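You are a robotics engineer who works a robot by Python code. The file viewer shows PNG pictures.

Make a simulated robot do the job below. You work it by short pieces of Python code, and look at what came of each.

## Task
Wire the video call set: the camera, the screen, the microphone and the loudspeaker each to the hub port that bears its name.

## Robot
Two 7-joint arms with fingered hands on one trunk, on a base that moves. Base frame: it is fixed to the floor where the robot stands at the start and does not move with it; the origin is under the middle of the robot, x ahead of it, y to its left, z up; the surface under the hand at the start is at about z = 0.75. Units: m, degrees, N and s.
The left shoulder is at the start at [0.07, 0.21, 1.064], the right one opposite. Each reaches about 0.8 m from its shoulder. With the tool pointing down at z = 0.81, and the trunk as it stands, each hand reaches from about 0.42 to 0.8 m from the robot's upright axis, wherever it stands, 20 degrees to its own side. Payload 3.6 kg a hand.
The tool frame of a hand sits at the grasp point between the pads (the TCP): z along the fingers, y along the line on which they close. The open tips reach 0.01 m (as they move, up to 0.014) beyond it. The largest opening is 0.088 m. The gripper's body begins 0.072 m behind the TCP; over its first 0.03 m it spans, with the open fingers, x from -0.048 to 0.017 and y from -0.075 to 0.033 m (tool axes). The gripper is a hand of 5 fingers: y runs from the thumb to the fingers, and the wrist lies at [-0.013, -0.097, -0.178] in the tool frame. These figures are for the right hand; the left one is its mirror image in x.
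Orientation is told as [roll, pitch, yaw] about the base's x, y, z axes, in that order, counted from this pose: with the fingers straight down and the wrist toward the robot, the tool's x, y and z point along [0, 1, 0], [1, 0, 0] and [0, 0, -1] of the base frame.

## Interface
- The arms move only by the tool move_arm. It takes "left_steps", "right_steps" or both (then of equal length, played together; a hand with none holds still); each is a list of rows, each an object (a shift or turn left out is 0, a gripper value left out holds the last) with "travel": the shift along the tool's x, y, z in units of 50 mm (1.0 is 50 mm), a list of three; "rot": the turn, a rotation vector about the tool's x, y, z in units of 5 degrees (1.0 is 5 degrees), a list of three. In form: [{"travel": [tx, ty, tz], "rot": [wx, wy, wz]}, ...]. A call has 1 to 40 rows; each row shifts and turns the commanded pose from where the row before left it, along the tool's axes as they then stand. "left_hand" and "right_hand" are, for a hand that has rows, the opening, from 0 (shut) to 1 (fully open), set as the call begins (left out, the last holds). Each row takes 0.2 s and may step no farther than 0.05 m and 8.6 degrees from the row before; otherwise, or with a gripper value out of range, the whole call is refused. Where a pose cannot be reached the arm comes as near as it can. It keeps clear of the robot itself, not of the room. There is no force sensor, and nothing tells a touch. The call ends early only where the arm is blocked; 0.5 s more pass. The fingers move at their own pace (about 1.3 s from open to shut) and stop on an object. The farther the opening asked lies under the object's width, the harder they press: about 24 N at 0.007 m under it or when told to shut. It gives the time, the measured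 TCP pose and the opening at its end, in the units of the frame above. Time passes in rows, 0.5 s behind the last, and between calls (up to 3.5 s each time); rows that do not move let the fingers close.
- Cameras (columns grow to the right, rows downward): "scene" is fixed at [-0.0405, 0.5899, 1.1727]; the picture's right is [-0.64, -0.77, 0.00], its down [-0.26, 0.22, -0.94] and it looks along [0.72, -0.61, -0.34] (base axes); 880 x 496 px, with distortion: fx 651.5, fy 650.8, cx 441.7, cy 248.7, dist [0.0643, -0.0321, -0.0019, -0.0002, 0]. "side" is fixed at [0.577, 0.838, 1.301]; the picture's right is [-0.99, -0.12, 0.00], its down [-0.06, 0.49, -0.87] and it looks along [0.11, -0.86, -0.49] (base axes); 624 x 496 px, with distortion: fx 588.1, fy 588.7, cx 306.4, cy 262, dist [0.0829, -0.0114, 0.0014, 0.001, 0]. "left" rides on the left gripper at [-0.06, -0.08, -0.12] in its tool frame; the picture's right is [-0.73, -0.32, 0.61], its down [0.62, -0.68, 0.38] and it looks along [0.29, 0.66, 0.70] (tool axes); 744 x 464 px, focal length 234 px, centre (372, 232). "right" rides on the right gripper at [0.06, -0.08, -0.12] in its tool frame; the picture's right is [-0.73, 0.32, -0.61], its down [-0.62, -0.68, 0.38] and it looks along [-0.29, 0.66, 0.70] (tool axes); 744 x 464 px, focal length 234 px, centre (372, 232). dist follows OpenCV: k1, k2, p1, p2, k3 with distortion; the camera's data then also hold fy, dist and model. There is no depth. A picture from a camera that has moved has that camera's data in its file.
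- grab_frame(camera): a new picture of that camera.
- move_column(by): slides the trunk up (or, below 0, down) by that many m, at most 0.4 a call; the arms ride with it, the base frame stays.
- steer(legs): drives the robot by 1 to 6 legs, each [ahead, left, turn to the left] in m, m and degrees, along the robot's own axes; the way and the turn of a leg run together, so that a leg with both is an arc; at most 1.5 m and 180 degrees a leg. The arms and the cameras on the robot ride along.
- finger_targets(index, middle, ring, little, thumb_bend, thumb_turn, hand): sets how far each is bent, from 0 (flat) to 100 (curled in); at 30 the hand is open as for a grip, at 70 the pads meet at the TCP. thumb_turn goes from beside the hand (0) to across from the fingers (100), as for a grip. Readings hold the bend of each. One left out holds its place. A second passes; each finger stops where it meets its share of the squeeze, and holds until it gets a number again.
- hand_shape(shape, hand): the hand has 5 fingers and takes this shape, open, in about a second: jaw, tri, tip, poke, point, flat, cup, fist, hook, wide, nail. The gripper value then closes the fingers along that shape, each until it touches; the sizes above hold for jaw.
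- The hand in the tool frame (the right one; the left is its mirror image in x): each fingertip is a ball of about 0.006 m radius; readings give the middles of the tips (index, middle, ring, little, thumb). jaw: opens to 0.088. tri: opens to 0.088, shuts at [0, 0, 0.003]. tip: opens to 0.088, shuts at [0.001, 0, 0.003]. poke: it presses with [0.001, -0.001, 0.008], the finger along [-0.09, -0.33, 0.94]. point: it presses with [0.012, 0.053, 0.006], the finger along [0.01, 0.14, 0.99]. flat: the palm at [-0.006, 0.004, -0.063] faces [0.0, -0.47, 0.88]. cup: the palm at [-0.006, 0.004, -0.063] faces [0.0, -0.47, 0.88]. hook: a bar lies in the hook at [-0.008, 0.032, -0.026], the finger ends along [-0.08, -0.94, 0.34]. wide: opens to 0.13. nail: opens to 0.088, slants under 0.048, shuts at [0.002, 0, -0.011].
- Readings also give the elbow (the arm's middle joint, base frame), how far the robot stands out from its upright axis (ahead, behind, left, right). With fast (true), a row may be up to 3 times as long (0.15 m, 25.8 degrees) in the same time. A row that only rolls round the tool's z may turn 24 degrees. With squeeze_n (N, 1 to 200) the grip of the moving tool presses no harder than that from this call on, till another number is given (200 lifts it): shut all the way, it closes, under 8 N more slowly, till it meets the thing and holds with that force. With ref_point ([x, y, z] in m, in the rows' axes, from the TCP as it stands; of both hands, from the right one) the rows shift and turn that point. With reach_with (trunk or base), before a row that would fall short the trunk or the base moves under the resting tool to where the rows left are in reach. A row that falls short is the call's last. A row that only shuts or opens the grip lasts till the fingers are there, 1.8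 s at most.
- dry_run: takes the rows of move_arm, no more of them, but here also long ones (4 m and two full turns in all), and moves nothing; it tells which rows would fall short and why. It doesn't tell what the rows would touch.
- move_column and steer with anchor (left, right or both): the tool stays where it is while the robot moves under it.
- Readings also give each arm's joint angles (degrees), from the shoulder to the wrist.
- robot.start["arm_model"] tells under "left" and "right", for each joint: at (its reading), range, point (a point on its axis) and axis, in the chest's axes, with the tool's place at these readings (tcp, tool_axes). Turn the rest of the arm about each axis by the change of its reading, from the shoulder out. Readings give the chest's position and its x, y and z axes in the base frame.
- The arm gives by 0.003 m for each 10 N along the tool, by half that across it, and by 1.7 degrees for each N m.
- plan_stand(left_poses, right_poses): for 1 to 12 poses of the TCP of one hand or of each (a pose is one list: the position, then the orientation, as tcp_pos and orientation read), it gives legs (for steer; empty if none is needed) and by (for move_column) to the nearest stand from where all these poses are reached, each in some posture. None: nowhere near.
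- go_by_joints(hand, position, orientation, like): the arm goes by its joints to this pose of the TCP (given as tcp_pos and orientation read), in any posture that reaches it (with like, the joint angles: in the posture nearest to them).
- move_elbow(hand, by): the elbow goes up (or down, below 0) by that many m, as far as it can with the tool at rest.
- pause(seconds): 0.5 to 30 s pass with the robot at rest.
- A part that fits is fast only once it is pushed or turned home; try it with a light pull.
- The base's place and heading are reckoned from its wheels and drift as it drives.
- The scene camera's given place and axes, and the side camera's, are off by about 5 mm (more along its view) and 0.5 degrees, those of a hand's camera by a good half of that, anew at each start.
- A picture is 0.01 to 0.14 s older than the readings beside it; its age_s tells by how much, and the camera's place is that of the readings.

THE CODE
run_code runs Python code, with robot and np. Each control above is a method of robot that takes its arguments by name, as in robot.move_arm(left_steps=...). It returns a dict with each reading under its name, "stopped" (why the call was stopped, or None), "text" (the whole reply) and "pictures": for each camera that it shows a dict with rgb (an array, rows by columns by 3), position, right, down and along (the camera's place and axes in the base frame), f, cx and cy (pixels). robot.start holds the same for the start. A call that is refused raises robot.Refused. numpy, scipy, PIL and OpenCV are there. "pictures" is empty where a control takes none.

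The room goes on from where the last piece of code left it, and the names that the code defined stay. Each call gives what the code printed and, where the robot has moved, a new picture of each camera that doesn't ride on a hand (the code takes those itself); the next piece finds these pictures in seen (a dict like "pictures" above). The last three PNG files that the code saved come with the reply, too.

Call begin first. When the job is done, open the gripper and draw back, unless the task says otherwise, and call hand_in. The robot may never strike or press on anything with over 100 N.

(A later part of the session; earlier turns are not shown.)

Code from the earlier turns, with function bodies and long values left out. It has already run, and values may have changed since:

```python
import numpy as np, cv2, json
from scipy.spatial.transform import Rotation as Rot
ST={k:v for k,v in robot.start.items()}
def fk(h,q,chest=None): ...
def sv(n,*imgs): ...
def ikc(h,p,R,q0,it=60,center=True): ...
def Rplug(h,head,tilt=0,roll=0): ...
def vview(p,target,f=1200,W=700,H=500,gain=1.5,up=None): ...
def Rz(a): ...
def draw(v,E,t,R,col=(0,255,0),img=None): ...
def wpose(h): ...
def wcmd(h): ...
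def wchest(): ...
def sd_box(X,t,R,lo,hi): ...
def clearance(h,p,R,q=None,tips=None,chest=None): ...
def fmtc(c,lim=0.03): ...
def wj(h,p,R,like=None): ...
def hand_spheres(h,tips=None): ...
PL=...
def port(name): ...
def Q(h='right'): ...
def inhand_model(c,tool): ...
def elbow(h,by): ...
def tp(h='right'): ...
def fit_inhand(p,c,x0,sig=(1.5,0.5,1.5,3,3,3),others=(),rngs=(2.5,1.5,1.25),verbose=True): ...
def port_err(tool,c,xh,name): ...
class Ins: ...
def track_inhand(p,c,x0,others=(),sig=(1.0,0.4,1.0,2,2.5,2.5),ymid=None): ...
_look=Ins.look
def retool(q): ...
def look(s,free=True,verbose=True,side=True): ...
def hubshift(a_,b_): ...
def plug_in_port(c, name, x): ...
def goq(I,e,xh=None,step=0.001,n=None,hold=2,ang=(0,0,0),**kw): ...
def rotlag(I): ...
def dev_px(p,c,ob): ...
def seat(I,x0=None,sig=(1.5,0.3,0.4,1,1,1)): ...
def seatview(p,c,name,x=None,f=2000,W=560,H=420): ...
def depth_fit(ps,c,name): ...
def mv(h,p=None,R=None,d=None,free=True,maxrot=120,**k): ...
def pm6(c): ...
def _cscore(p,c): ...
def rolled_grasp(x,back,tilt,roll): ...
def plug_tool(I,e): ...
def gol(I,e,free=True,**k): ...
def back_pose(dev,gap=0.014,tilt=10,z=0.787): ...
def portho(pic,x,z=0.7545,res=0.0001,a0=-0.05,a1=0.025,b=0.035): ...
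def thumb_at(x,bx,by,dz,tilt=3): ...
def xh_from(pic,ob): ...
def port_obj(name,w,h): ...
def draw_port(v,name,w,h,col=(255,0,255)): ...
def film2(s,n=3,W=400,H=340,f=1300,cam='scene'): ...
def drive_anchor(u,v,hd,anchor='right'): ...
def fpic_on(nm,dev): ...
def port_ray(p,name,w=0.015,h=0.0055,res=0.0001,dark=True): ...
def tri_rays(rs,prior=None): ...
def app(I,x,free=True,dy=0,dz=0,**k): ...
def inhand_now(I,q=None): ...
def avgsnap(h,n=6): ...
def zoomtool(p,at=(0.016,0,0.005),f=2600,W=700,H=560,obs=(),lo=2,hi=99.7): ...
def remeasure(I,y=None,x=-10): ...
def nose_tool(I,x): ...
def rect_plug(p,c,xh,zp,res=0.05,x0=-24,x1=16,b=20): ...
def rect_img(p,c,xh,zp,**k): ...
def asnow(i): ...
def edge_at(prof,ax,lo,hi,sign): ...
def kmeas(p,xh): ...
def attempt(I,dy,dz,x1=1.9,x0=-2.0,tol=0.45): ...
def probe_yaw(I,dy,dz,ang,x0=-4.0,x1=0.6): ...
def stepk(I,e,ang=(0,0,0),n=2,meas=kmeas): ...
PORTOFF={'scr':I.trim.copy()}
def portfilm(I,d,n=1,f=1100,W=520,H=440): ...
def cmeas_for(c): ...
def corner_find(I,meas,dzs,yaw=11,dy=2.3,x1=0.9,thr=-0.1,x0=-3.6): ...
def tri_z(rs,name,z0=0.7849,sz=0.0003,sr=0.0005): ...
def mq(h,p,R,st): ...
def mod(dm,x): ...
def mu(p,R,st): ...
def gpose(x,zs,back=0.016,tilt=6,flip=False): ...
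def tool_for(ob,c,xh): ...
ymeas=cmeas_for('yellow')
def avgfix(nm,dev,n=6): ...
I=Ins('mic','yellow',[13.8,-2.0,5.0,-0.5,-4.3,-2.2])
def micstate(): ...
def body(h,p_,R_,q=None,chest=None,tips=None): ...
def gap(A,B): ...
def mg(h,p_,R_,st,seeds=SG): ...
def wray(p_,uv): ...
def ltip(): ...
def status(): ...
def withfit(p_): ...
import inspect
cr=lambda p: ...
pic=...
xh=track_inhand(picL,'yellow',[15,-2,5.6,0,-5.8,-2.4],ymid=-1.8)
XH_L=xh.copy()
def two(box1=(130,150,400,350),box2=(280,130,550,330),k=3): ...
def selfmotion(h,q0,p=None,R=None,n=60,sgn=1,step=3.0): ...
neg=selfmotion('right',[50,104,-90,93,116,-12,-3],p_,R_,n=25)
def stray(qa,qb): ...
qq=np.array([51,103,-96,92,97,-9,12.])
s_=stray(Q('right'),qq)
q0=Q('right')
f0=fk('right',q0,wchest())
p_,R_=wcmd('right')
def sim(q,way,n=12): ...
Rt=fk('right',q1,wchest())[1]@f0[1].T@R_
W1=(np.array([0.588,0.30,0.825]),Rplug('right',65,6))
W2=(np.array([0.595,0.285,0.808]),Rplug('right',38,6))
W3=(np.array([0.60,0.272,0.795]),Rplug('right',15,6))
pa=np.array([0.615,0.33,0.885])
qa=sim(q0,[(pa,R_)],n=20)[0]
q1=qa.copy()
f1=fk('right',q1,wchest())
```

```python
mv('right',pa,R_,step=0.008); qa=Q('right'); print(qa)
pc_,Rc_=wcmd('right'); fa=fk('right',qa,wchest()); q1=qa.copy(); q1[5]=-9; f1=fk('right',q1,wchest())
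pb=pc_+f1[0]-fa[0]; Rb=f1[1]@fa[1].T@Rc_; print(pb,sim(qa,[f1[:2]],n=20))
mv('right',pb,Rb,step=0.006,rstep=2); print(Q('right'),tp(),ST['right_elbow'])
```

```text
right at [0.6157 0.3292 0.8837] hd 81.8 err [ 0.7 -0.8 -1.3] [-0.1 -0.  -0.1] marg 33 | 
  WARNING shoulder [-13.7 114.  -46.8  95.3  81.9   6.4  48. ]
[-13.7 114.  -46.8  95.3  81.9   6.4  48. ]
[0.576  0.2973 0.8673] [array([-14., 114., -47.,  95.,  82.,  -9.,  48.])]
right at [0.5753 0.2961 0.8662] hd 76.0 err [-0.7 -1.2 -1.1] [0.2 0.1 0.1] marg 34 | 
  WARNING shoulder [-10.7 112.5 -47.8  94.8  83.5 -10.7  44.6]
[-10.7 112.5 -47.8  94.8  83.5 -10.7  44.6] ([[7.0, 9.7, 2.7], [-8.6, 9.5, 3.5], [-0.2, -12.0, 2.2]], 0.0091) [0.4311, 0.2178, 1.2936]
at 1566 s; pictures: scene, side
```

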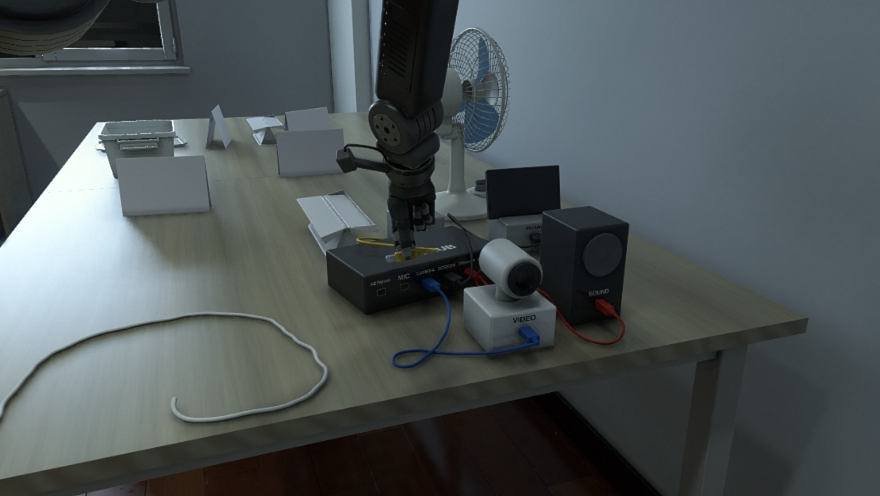

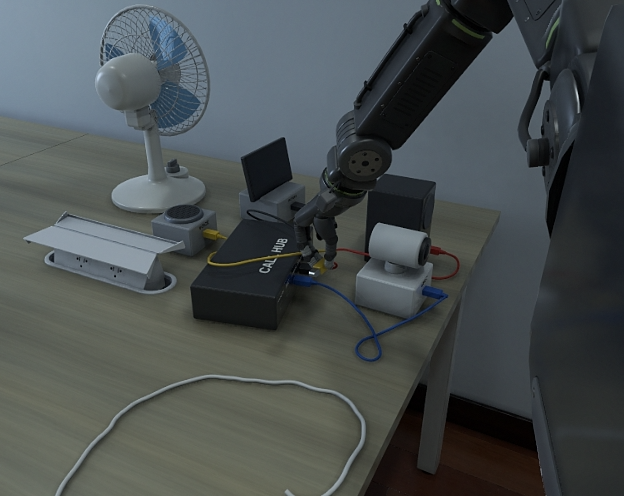

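```python
elbow('right',-0.06); print(ST['right_elbow'],tp())
W0=(np.array([0.588,0.305,0.85]),Rplug('right',68,6))
print(sim(Q('right'),[W0,W1,W2,W3],n=30))
```

```text
elbow [ 44.6 104.2 -82.5  95.   76.2 -30.1  34.4]
[0.3601, 0.2126, 1.2332] ([[7.0, 9.7, 2.7], [-7.6, 10.3, 3.1], [-1.1, -11.9, 2.1]], 0.0086)
[array([ 53., 104., -96.,  97.,  48., -16.,  71.]), array([  58.,  101., -104.,   94.,   38.,  -17.,   83.]), array([  64.,   95., -109.,   93.,   33.,  -37.,  111.]), array([  64.,   88., -109.,   87.,   42.,  -51.,  125.])]
at 1568 s; pictures: scene, side
```

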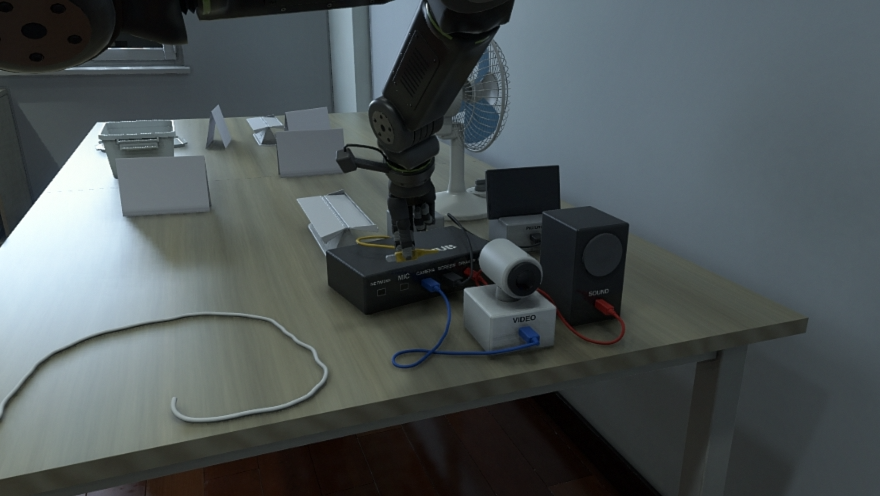

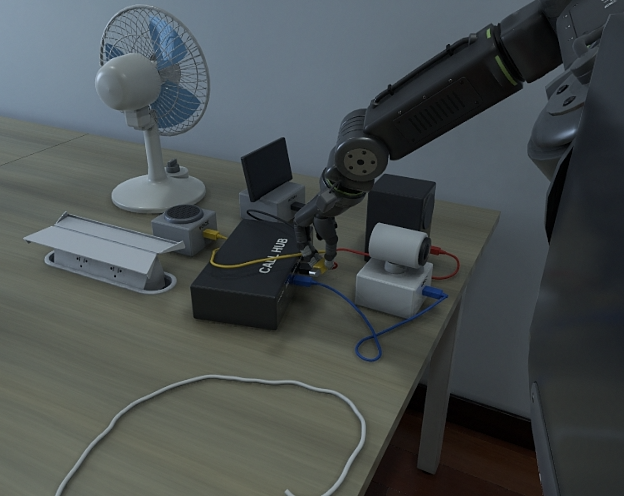

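```python
for Wk in (W0,W1,W2):
    mv('right',Wk[0],Wk[1],step=0.008,rstep=4); print(Q('right'))
mv('right',[0.598,0.273,0.797],Rplug('right',15,6),step=0.008,rstep=4,hold=2); print(Q('right'),tp())
p1=avgsnap('right',6); x1=track_inhand(p1,'yellow',xh,ymid=-1.8); print(x1.round(1))
sv('a.png',*two()); sv('b.png',cv2.resize(p1['rgb'][120:360,200:520],None,fx=3.3,fy=3.3,interpolation=cv2.INTER_CUBIC),rect_img(p1,'yellow',XH_L,4.0)[:792])
```

```text
right at [0.5875 0.3064 0.8508] hd 68.0 err [-0.5  1.4  0.8] [ 0.  -0.2  0. ] marg 43 | 
  WARNING shoulder [ 52.8 104.4 -96.4  97.1  47.2 -15.8  72.4]
[ 52.8 104.4 -96.4  97.1  47.2 -15.8  72.4]
right at [0.5884 0.2988 0.8257] hd 65.3 err [ 0.4 -1.2  0.7] [ 0.3 -0.   0.3] marg 44 | 
[  56.9  101.1 -103.1   93.4   39.3  -15.3   82.2]
right at [0.5943 0.2869 0.8076] hd 38.3 err [-0.7  1.9 -0.4] [0.2 0.1 0.3] marg 39 | 
[  62.6   95.7 -107.7   93.3   33.1  -36.6  111.1]
right at [0.5979 0.2727 0.7987] hd 14.9 err [-0.1 -0.3  1.7] [-0.1  0.3 -0.1] marg 29 | cam-little 17
[  62.4   89.4 -106.1   88.3   41.5  -52.1  124.5] ([[7.2, 10.4, 1.9], [-7.8, 11.2, 2.9], [0.0, -12.2, 1.9]], 0.009)
[12.5 -2.   7.   0.7 -6.7 -2. ]
at 1575 s; pictures: scene, side, a.png, b.png
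```

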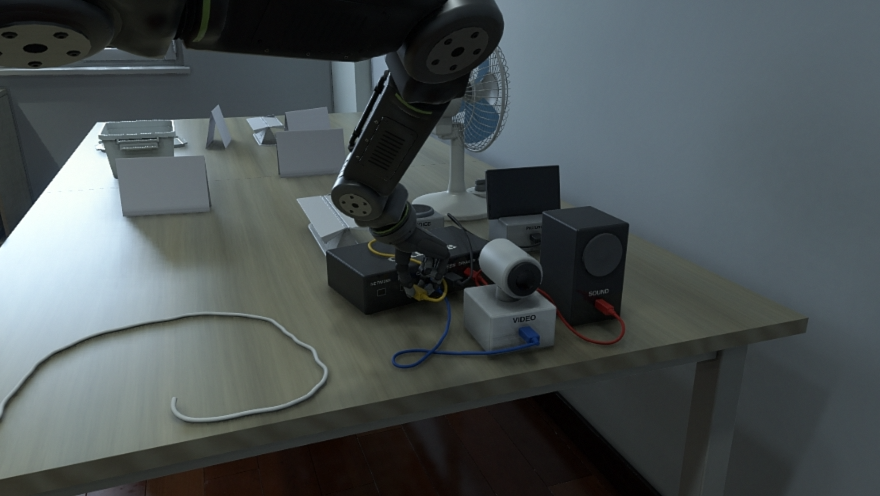

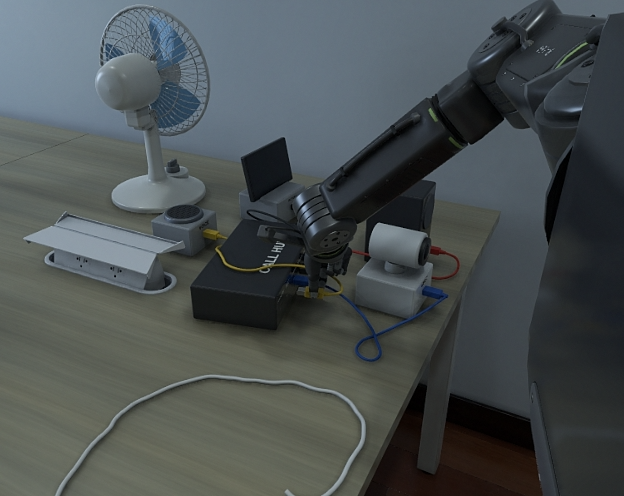

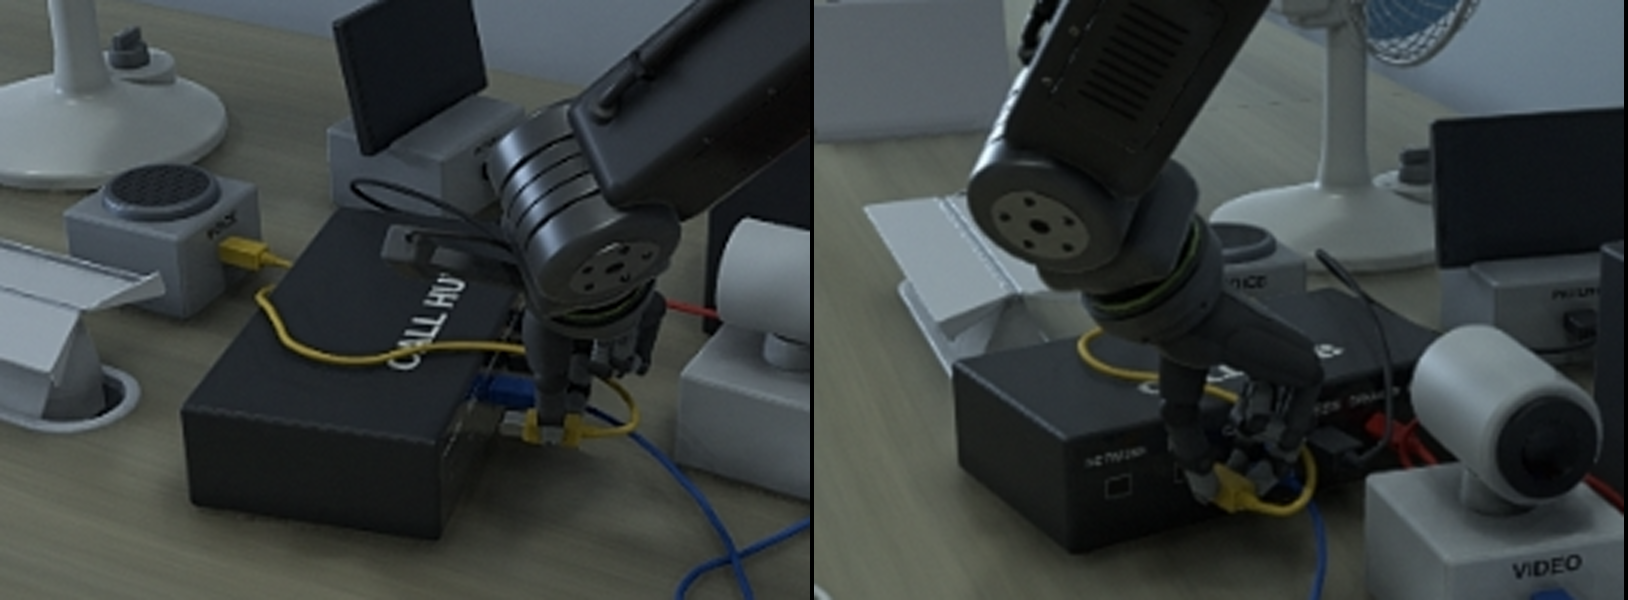

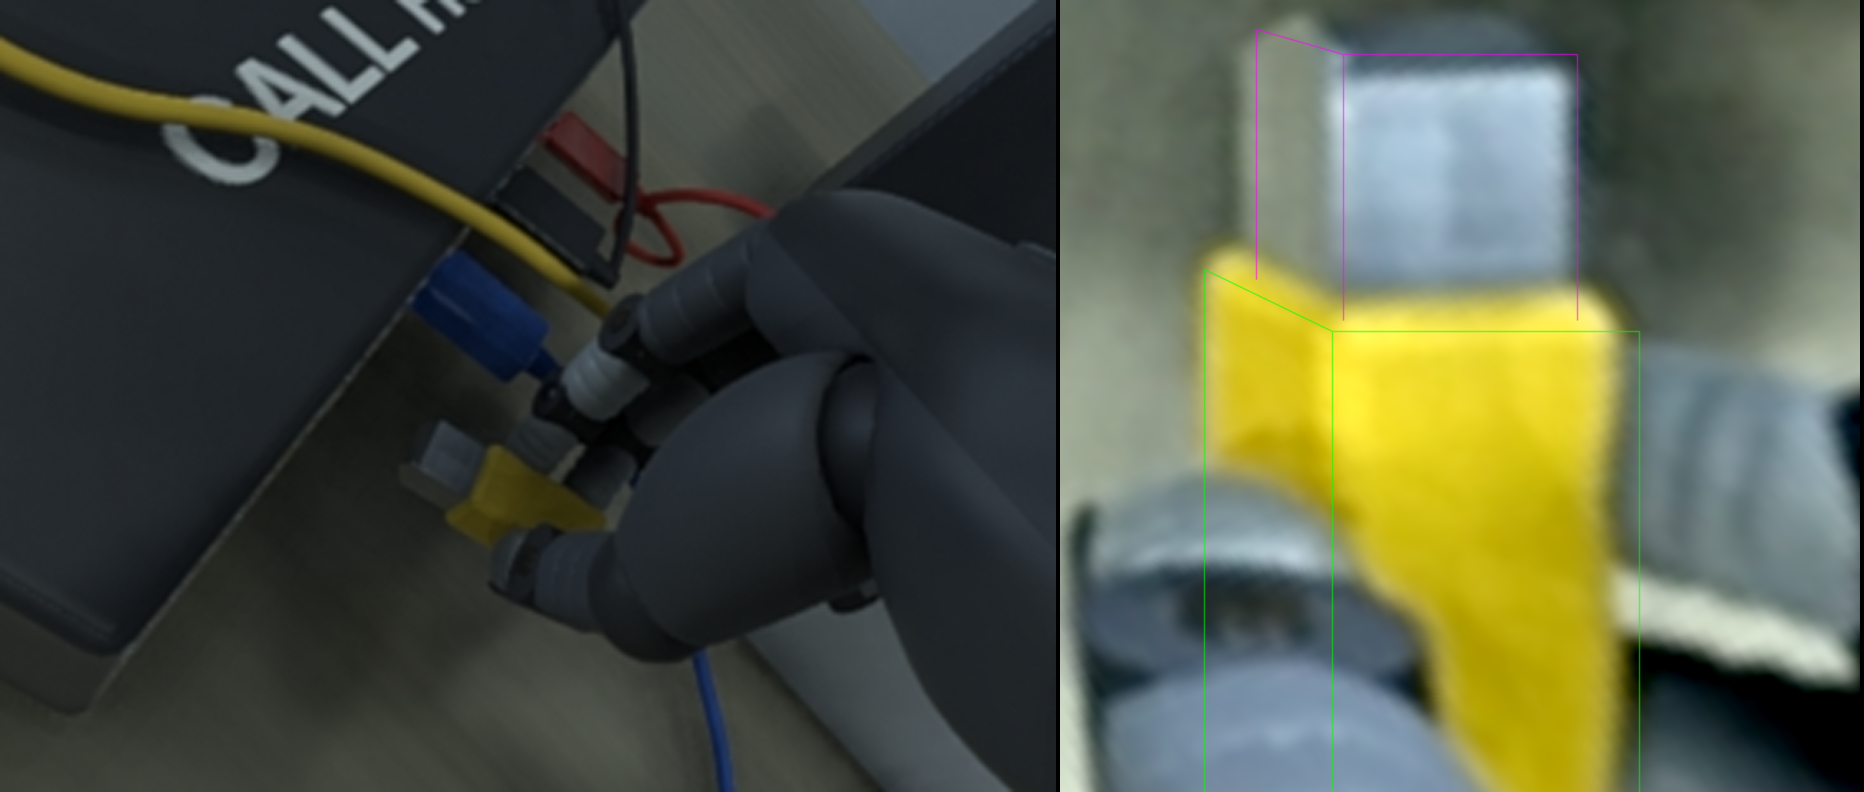

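```python
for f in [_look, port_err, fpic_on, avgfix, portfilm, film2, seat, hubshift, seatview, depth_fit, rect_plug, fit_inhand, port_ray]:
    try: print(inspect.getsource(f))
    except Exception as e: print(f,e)
print(I.name,I.xh,I.trim,getattr(I,'poff',None))
print(ymeas(p1,XH_L), ymeas(I.hist[1][0],I.hist[1][1]))
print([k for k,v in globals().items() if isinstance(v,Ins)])
```

```text
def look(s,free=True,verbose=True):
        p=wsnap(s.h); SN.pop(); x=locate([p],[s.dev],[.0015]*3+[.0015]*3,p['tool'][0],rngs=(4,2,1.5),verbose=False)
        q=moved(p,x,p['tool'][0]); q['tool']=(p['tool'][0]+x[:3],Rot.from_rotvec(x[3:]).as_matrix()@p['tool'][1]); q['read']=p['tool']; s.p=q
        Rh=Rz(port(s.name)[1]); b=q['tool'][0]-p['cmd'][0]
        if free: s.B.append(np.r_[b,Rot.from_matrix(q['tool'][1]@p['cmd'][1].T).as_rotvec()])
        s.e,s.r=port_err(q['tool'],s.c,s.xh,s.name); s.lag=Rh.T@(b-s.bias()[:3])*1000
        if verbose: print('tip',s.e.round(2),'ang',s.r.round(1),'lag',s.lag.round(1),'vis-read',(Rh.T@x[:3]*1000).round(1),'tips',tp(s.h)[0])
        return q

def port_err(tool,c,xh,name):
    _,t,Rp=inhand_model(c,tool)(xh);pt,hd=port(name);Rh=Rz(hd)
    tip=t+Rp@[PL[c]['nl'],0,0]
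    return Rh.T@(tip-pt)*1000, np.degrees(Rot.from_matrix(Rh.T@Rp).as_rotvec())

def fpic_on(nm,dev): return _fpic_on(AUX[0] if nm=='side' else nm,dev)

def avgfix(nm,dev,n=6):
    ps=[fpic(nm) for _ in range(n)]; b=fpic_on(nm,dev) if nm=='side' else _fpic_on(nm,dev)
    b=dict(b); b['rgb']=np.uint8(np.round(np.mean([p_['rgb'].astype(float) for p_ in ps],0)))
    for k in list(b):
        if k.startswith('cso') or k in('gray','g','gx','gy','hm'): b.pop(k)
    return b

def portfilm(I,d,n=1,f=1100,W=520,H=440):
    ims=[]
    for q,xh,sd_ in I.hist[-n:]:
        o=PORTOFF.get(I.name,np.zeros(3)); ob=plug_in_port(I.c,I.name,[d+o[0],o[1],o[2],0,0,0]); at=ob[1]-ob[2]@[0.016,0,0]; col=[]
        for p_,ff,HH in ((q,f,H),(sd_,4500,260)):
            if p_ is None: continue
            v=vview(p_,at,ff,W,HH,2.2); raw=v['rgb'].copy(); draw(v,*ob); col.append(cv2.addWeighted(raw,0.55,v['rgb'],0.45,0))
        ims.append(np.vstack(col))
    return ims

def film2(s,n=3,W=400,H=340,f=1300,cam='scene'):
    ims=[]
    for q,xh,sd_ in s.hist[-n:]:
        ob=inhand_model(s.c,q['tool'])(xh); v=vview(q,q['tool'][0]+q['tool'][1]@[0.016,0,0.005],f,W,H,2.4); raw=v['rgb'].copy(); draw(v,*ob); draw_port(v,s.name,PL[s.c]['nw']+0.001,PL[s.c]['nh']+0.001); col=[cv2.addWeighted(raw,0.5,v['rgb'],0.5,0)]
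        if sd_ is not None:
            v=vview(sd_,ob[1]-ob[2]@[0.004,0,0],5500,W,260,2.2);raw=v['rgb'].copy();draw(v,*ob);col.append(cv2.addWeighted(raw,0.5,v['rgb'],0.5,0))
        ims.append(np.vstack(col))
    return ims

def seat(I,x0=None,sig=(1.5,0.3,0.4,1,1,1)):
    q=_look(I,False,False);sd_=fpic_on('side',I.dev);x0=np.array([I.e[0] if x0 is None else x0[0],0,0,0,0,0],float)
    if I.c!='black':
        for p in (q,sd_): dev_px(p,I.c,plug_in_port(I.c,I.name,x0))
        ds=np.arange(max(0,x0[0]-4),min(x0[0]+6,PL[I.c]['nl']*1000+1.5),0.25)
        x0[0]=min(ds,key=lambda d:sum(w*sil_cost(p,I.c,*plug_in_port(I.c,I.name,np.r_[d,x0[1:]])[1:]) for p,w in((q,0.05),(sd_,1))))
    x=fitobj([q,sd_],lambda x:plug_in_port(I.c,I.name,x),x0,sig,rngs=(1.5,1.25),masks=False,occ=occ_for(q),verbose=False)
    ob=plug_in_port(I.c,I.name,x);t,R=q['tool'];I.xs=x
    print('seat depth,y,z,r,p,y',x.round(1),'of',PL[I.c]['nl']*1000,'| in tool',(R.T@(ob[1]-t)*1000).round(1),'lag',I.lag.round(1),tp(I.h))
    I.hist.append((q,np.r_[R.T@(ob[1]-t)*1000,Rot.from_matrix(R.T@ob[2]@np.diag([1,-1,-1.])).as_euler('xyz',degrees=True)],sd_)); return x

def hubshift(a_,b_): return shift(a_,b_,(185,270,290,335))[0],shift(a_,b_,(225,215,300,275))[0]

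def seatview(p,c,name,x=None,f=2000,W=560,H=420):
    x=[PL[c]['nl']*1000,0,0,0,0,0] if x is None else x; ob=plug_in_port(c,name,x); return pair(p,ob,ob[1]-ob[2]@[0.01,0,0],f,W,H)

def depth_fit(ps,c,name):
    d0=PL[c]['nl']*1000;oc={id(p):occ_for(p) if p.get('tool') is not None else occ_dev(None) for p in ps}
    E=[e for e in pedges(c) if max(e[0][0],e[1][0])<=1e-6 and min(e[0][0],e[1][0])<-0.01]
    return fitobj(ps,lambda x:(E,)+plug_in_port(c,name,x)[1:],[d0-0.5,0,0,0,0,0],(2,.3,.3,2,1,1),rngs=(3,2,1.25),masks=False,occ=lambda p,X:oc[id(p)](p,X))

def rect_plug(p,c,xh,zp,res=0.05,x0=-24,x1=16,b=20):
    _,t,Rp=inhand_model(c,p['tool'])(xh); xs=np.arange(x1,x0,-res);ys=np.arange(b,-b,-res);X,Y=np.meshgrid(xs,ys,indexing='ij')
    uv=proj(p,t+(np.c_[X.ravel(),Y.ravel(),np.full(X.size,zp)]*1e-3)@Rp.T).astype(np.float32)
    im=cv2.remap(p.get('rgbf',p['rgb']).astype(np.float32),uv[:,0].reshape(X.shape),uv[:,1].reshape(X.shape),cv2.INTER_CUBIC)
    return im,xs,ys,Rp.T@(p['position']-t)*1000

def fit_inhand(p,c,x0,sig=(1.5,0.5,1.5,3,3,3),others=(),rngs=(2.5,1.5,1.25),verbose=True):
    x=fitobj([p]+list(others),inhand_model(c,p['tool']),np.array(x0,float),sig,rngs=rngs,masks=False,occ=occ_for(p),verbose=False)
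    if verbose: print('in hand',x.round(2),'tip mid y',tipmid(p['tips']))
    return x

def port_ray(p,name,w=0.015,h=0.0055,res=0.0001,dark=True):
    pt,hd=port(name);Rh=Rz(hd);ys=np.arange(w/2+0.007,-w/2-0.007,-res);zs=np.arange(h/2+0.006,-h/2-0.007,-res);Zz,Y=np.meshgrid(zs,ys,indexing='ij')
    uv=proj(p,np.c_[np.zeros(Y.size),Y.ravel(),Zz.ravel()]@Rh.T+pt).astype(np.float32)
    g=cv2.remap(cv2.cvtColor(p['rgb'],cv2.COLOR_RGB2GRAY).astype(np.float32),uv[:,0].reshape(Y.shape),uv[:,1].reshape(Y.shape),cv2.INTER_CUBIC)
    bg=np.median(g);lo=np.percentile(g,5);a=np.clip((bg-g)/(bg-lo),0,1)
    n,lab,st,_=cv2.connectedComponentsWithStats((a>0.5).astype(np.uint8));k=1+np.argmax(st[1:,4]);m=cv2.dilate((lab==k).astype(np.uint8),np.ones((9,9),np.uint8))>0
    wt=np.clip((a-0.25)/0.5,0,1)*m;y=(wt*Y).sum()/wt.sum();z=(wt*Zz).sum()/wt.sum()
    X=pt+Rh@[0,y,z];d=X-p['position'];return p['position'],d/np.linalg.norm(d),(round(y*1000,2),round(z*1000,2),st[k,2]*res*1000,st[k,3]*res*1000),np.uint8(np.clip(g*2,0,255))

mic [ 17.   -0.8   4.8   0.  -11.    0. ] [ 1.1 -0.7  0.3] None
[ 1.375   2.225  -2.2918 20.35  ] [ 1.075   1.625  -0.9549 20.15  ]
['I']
at 1575 s; pictures: none, as the robot has not moved
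```

```python
Imic=I
xh=np.array([14.6,-2.1,6.2,0,-6.2,-2.8]); print(ymeas(p1,xh))
I=Ins('MIC','yellow',xh); I.VR=[];I.hist=[];I.B=[]; I.poff=np.zeros(3)
print(PORTOFF)
q=_look(I,True,True)
I.B=[]
q=gol(I,[-16,0,0],step=0.002); q=gol(I,[-12,0,0],step=0.002); print(ymeas(q,I.xh))
sv('a.png',*film2(I,2,W=600,H=460,f=1800))
```

```text
[ 0.75    2.25   -1.5279 20.1   ]
{'scr': array([-0.123 , -1.4081, -0.705 ]), 'mic': array([ 1.1, -0.7,  0.3])}
tip [-17.28   5.45   8.47] ang [-0.5  0.5  4.4] lag [0. 0. 0.] vis-read [ 2.  -0.1 -0.2] tips [[7.2, 10.4, 1.9], [-7.8, 11.2, 2.9], [0.0, -12.2, 1.9]]
tip [-14.22  -0.09   0.18] ang [-0.1  0.2 -0.2] lag [0. 0. 0.] vis-read [ 1.6  0.1 -0.4] tips [[7.4, 9.3, 3.6], [-6.5, 10.7, 3.9], [0.0, -12.2, 1.9]]
tip [-11.89   0.06  -0.89] ang [-0.2  0.2 -0.2] lag [ 0.1  0.1 -0.4] vis-read [ 1.7 -0.2 -0.9] tips [[7.4, 9.3, 3.6], [-6.5, 10.7, 3.9], [0.0, -12.2, 1.9]]
[ 1.05    2.725  -1.3369 21.05  ]
at 1577 s; pictures: scene, side, a.png
```

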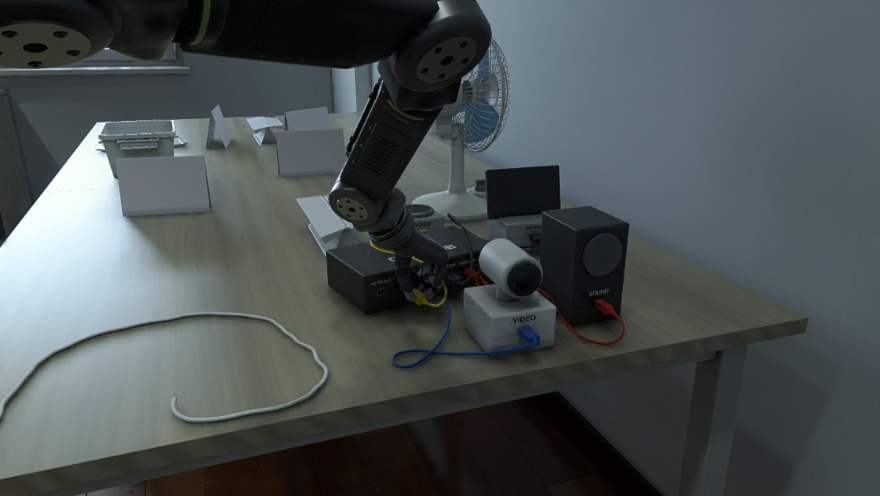

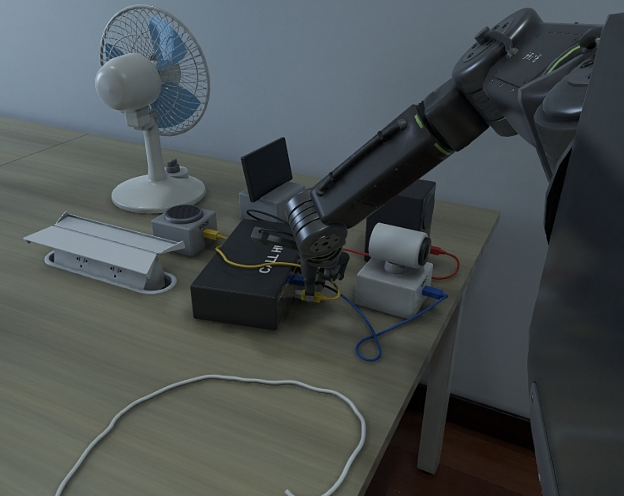

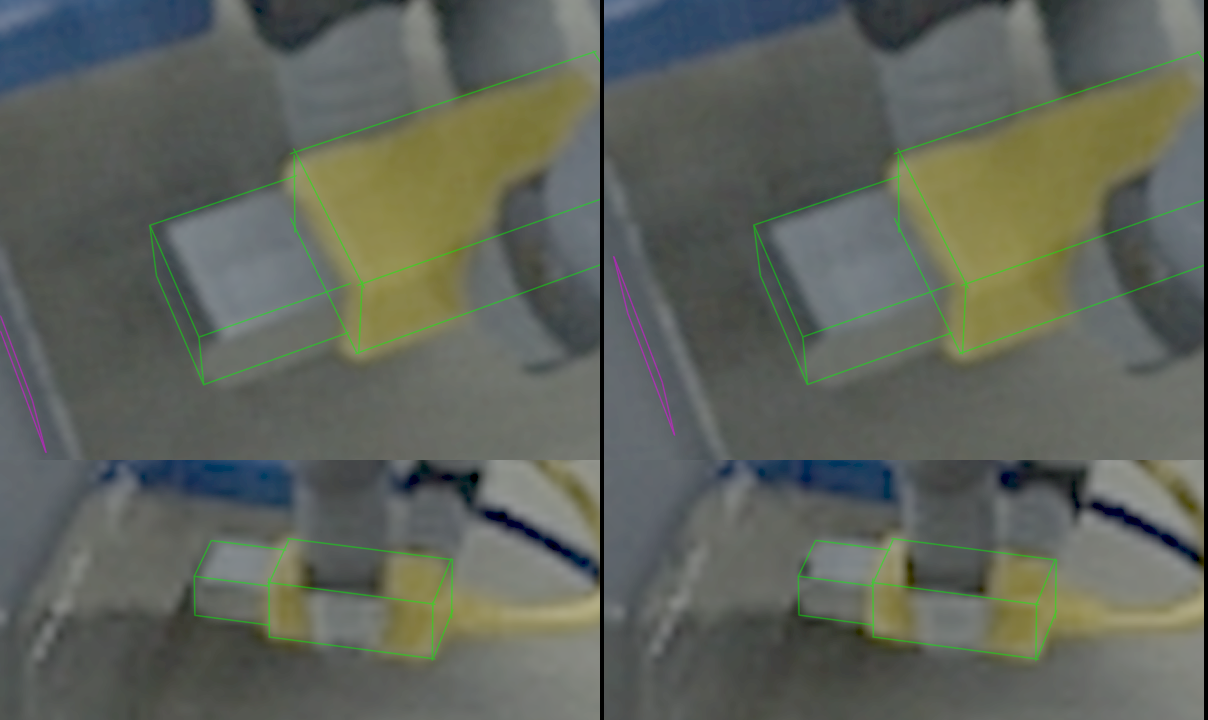

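```python
qa=avgsnap('right',6); q=_look(I,True,True)
sc=avgfix('scene','hub',8); sd=avgfix('side','hub',8)
ob=inhand_model('yellow',q['tool'])(I.xh)
ims=[]
for p_,f_ in ((sc,9000),(sd,7000)):
    v=vview(p_,ob[1]+ob[2]@[0.005,0,0],f_,800,520,2.2); raw=v['rgb'].copy(); draw(v,*ob); draw_port(v,'MIC',0.0129,0.009); draw_port(v,'NETWORK',0.0129,0.009); ims.append(np.vstack([raw,cv2.addWeighted(raw,0.5,v['rgb'],0.5,0)]))
sv('a.png',*ims)
qq=dict(q); qq['rgb']=qa['rgb']
print(fit_inhand(qq,'yellow',I.xh,(1.5,1.5,1.5,2,2,2),others=[sd,sc]))
```

```text
tip [-11.89   0.05  -0.9 ] ang [-0.2  0.2 -0.2] lag [ 0.   0.  -0.3] vis-read [ 1.7 -0.2 -0.9] tips [[7.4, 9.3, 3.6], [-6.5, 10.7, 3.9], [0.0, -12.2, 1.9]]
in hand [14.78 -3.28  5.44  0.18 -2.97 -5.1 ] tip mid y -1.1
[14.784  -3.2768  5.443   0.1807 -2.9718 -5.0961]
at 1577 s; pictures: a.png
```

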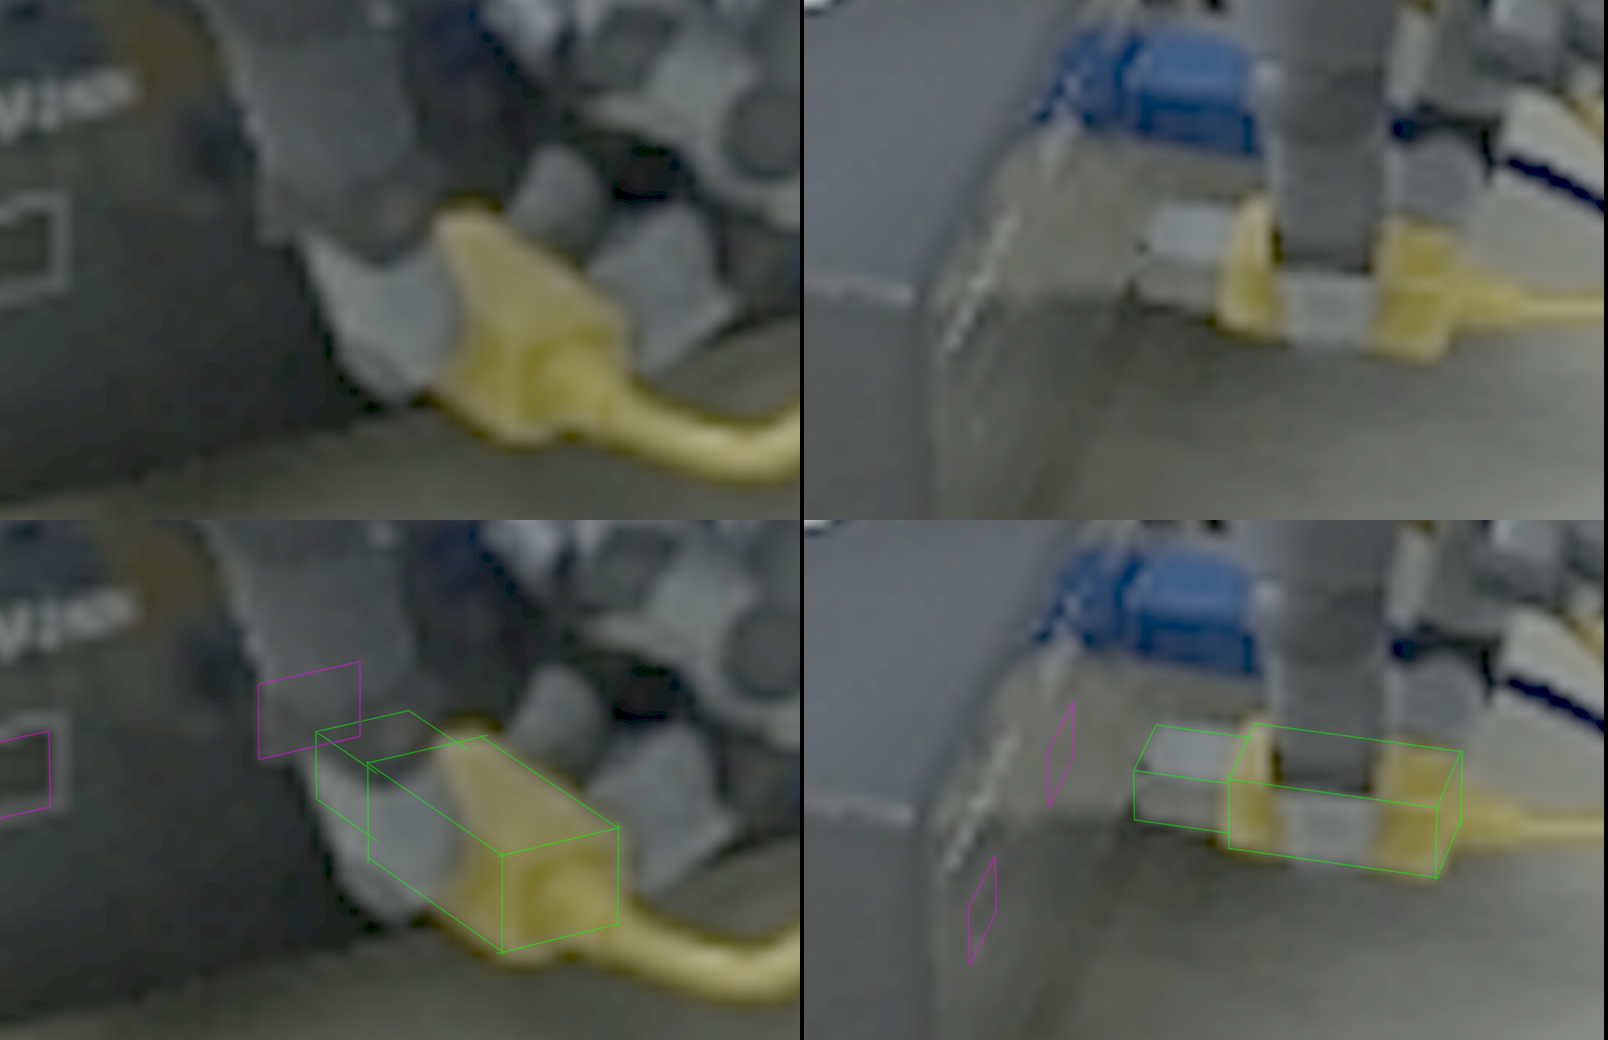

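```python
print(PL['blue'])
def bluegap(p,R,tips=None):
    S,Nn=hand_spheres('right',tips); X=S[:,:3]@R.T+p; pt,hd=port('CAMERA'); d=PL['blue']
    g=sd_box(X,pt,Rz(hd),[-d['L'],-d['W']/2,-d['H']/2],[0,d['W']/2,d['H']/2])-S[:,3]; return round(g.min()*1000,1),str(Nn[g.argmin()])
I.xh=np.array([15.2,-2.7,5.8,0,-4.8,-3.9])
topen=np.array(pic['tips'])
for e,ang in (([0.9,2.3,0],(0,0,11)),([2,-0.3,0],(0,0,9)),([3,-0.8,0],(0,0,4)),([7,0,0],(0,0,0)),([13,0,0],(0,0,0))):
    p_,R_=I.target(e,ang); b=I.bias(); p_=p_+b[:3]
    print(e,ang,'blue',bluegap(p_,R_),'open24',bluegap(p_,R_,topen),fmtc(clearance('right',p_,R_),0.015))
```

```text
{'L': 0.029, 'W': 0.0165, 'H': 0.01, 'nl': 0.0095, 'nw': 0.012, 'nh': 0.0045}
[0.9, 2.3, 0] (0, 0, 11) blue (np.float64(3.6), 'middle') open24 (np.float64(-1.7), 'middle') hub-index 11
[2, -0.3, 0] (0, 0, 9) blue (np.float64(2.2), 'middle') open24 (np.float64(-2.5), 'middle') hub-index 11
[3, -0.8, 0] (0, 0, 4) blue (np.float64(4.5), 'middle') open24 (np.float64(-0.8), 'index') hub-index 12
[7, 0, 0] (0, 0, 0) blue (np.float64(5.9), 'middle') open24 (np.float64(1.3), 'index') hub-index 9
[13, 0, 0] (0, 0, 0) blue (np.float64(5.8), 'middle') open24 (np.float64(1.3), 'index') hub-index 3
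at 1577 s; pictures: none, as the robot has not moved
```

```python
ref_side=avgfix('side','hub',6); ref_hand=avgsnap('right',4)
q=gol(I,[-8,0,0]); q=gol(I,[-5,0,0]); q=gol(I,[-3.5,0,0]); m0=ymeas(q,I.xh); print(m0)
sv('a.png',*film2(I,2,W=600,H=460,f=1800))
```

```text
tip [-8.56 -0.85 -0.16] ang [ 0.4 -0.4  0.1] lag [-0.4 -0.7 -0.3] vis-read [ 1.4 -0.7  0.4] tips [[7.4, 9.3, 3.6], [-6.5, 10.7, 3.9], [0.0, -12.2, 1.9]]
tip [-5.29 -0.53 -0.51] ang [-0.1 -0.   0.1] lag [-0.2 -0.5 -0.4] vis-read [ 0.9 -0.7 -0.3] tips [[7.4, 9.3, 3.6], [-6.5, 10.7, 3.9], [0.0, -12.2, 1.9]]
tip [-3.81 -0.18  0.62] ang [-0.1 -0.1  0.2] lag [-0.3 -0.2  0.5] vis-read [ 1.2 -0.1  0.3] tips [[7.4, 9.3, 3.6], [-6.5, 10.7, 3.9], [0.0, -12.2, 1.9]]
[ 0.75    2.6    -1.3369 21.1   ]
at 1581 s; pictures: scene, side, a.png
```

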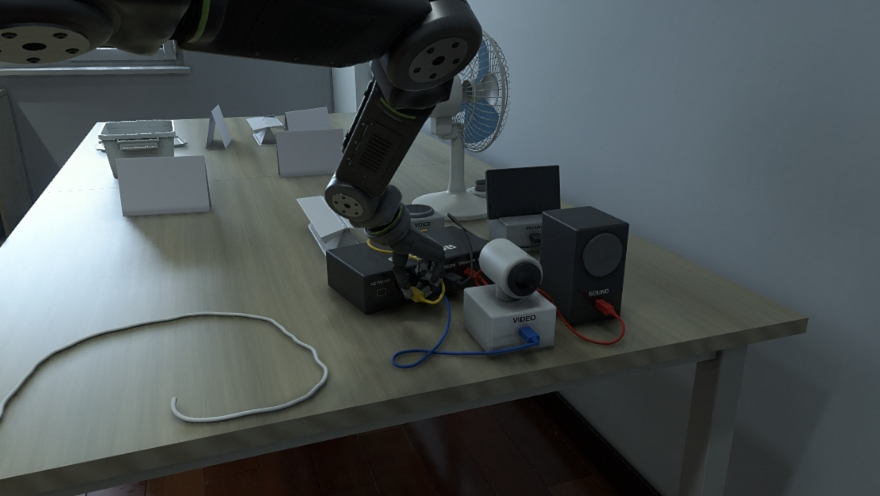

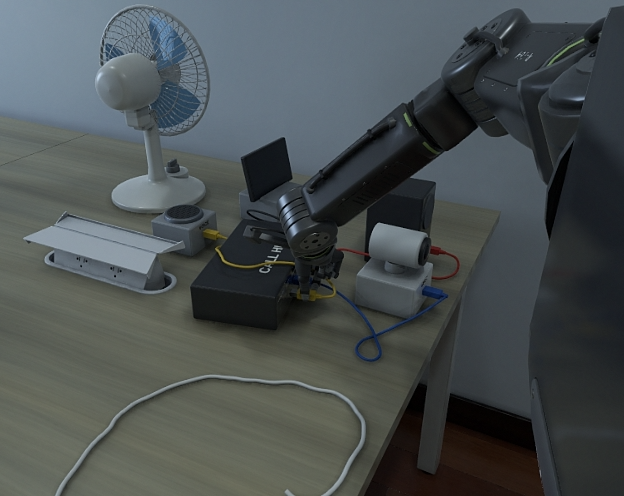

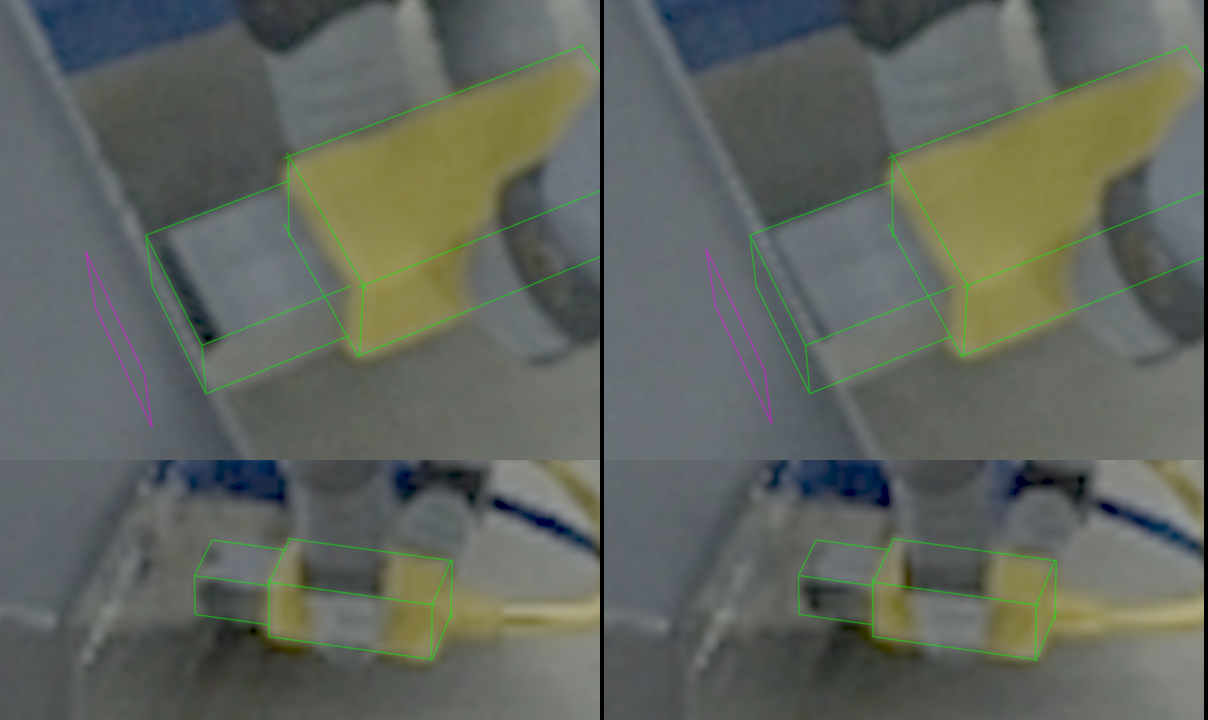

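```python
for e in ([-1,0,0],[0.8,0,0],[2.3,0,0]):
    d=stepk(I,e,meas=ymeas); print('   ',tp()[0])
    if I.lag[0]<-1.5: break
I.hist[-1]=(I.hist[-1][0],I.hist[-1][1],avgfix('side','hub',4))
sv('a.png',*film2(I,1,W=700,H=460,f=1800))
```

```text
cmd [-1, 0, 0] (0, 0, 0) at [-0.7 -0.4 -0.1] lag [ 0.3 -0.4 -0.2] plug [ 0.4  2.6 -1.7 21.3] ABS DEPTH -0.3
    [[7.4, 9.3, 3.6], [-6.5, 10.7, 3.9], [0.0, -12.2, 1.9]]
cmd [0.8, 0, 0] (0, 0, 0) at [1.4 0.5 0.4] lag [0.6 0.5 0.4] plug [ 0.7  2.2 -0.8 21.2] ABS DEPTH 2.1
    [[8.2, 10.1, 3.2], [-6.5, 10.7, 3.9], [0.0, -12.2, 1.9]]
cmd [2.3, 0, 0] (0, 0, 0) at [2.3 0.2 0.1] lag [-0.   0.1  0.1] plug [ 0.1  2.1  0.2 21.2] ABS DEPTH 2.4
    [[8.2, 10.1, 3.2], [-6.5, 10.7, 3.9], [0.0, -12.2, 1.9]]
at 1583 s; pictures: scene, side, a.png
```

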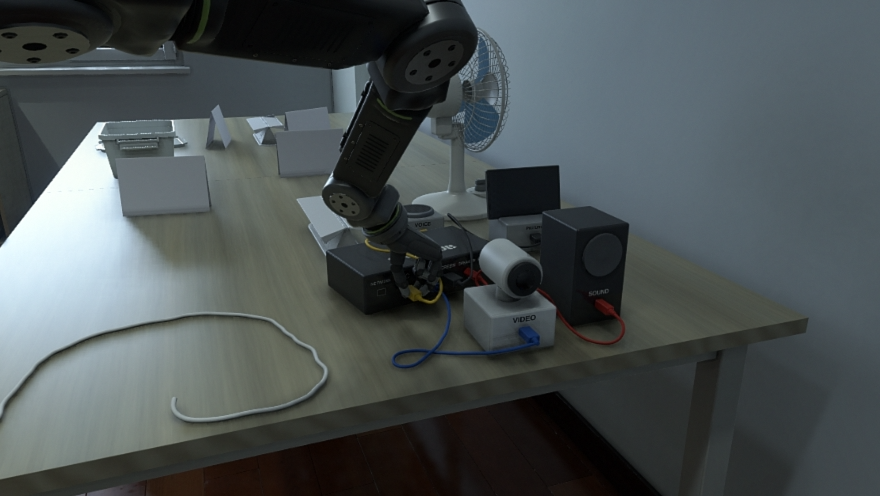

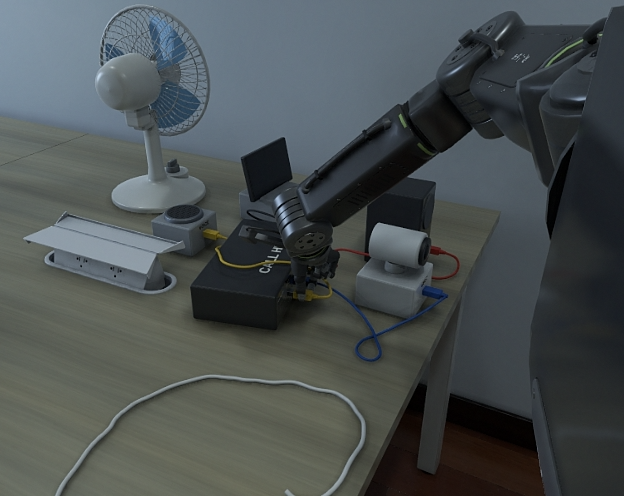

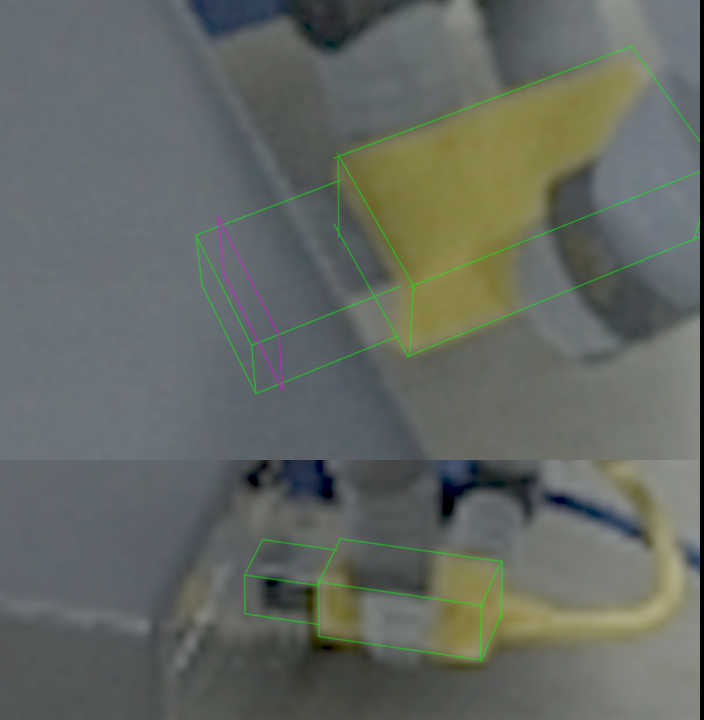

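```python
for e in ([3.5,0,0],[4.8,0,0]):
    d=stepk(I,e,meas=ymeas); print('   ',tp()[0])
    if I.lag[0]<-1.2 or d<e[0]-1.0: break
I.hist[-1]=(I.hist[-1][0],I.hist[-1][1],avgfix('side','hub',4))
sv('a.png',*film2(I,1,W=700,H=460,f=1800))
```

```text
cmd [3.5, 0, 0] (0, 0, 0) at [ 3.1 -1.4 -0.2] lag [-0.4 -1.5 -0.3] plug [-0.   2.2 -1.  21.1] ABS DEPTH 3.1
    [[8.3, 8.7, 2.7], [-6.5, 10.7, 3.9], [-1.7, -11.9, 2.2]]
cmd [4.8, 0, 0] (0, 0, 0) at [ 3.9 -0.3  0.2] lag [-0.9 -0.3  0.2] plug [ 0.3  2.2 -0.4 21.3] ABS DEPTH 4.2
    [[8.3, 8.7, 2.7], [-6.5, 10.7, 3.9], [-1.7, -11.9, 2.2]]
at 1585 s; pictures: scene, side, a.png
```

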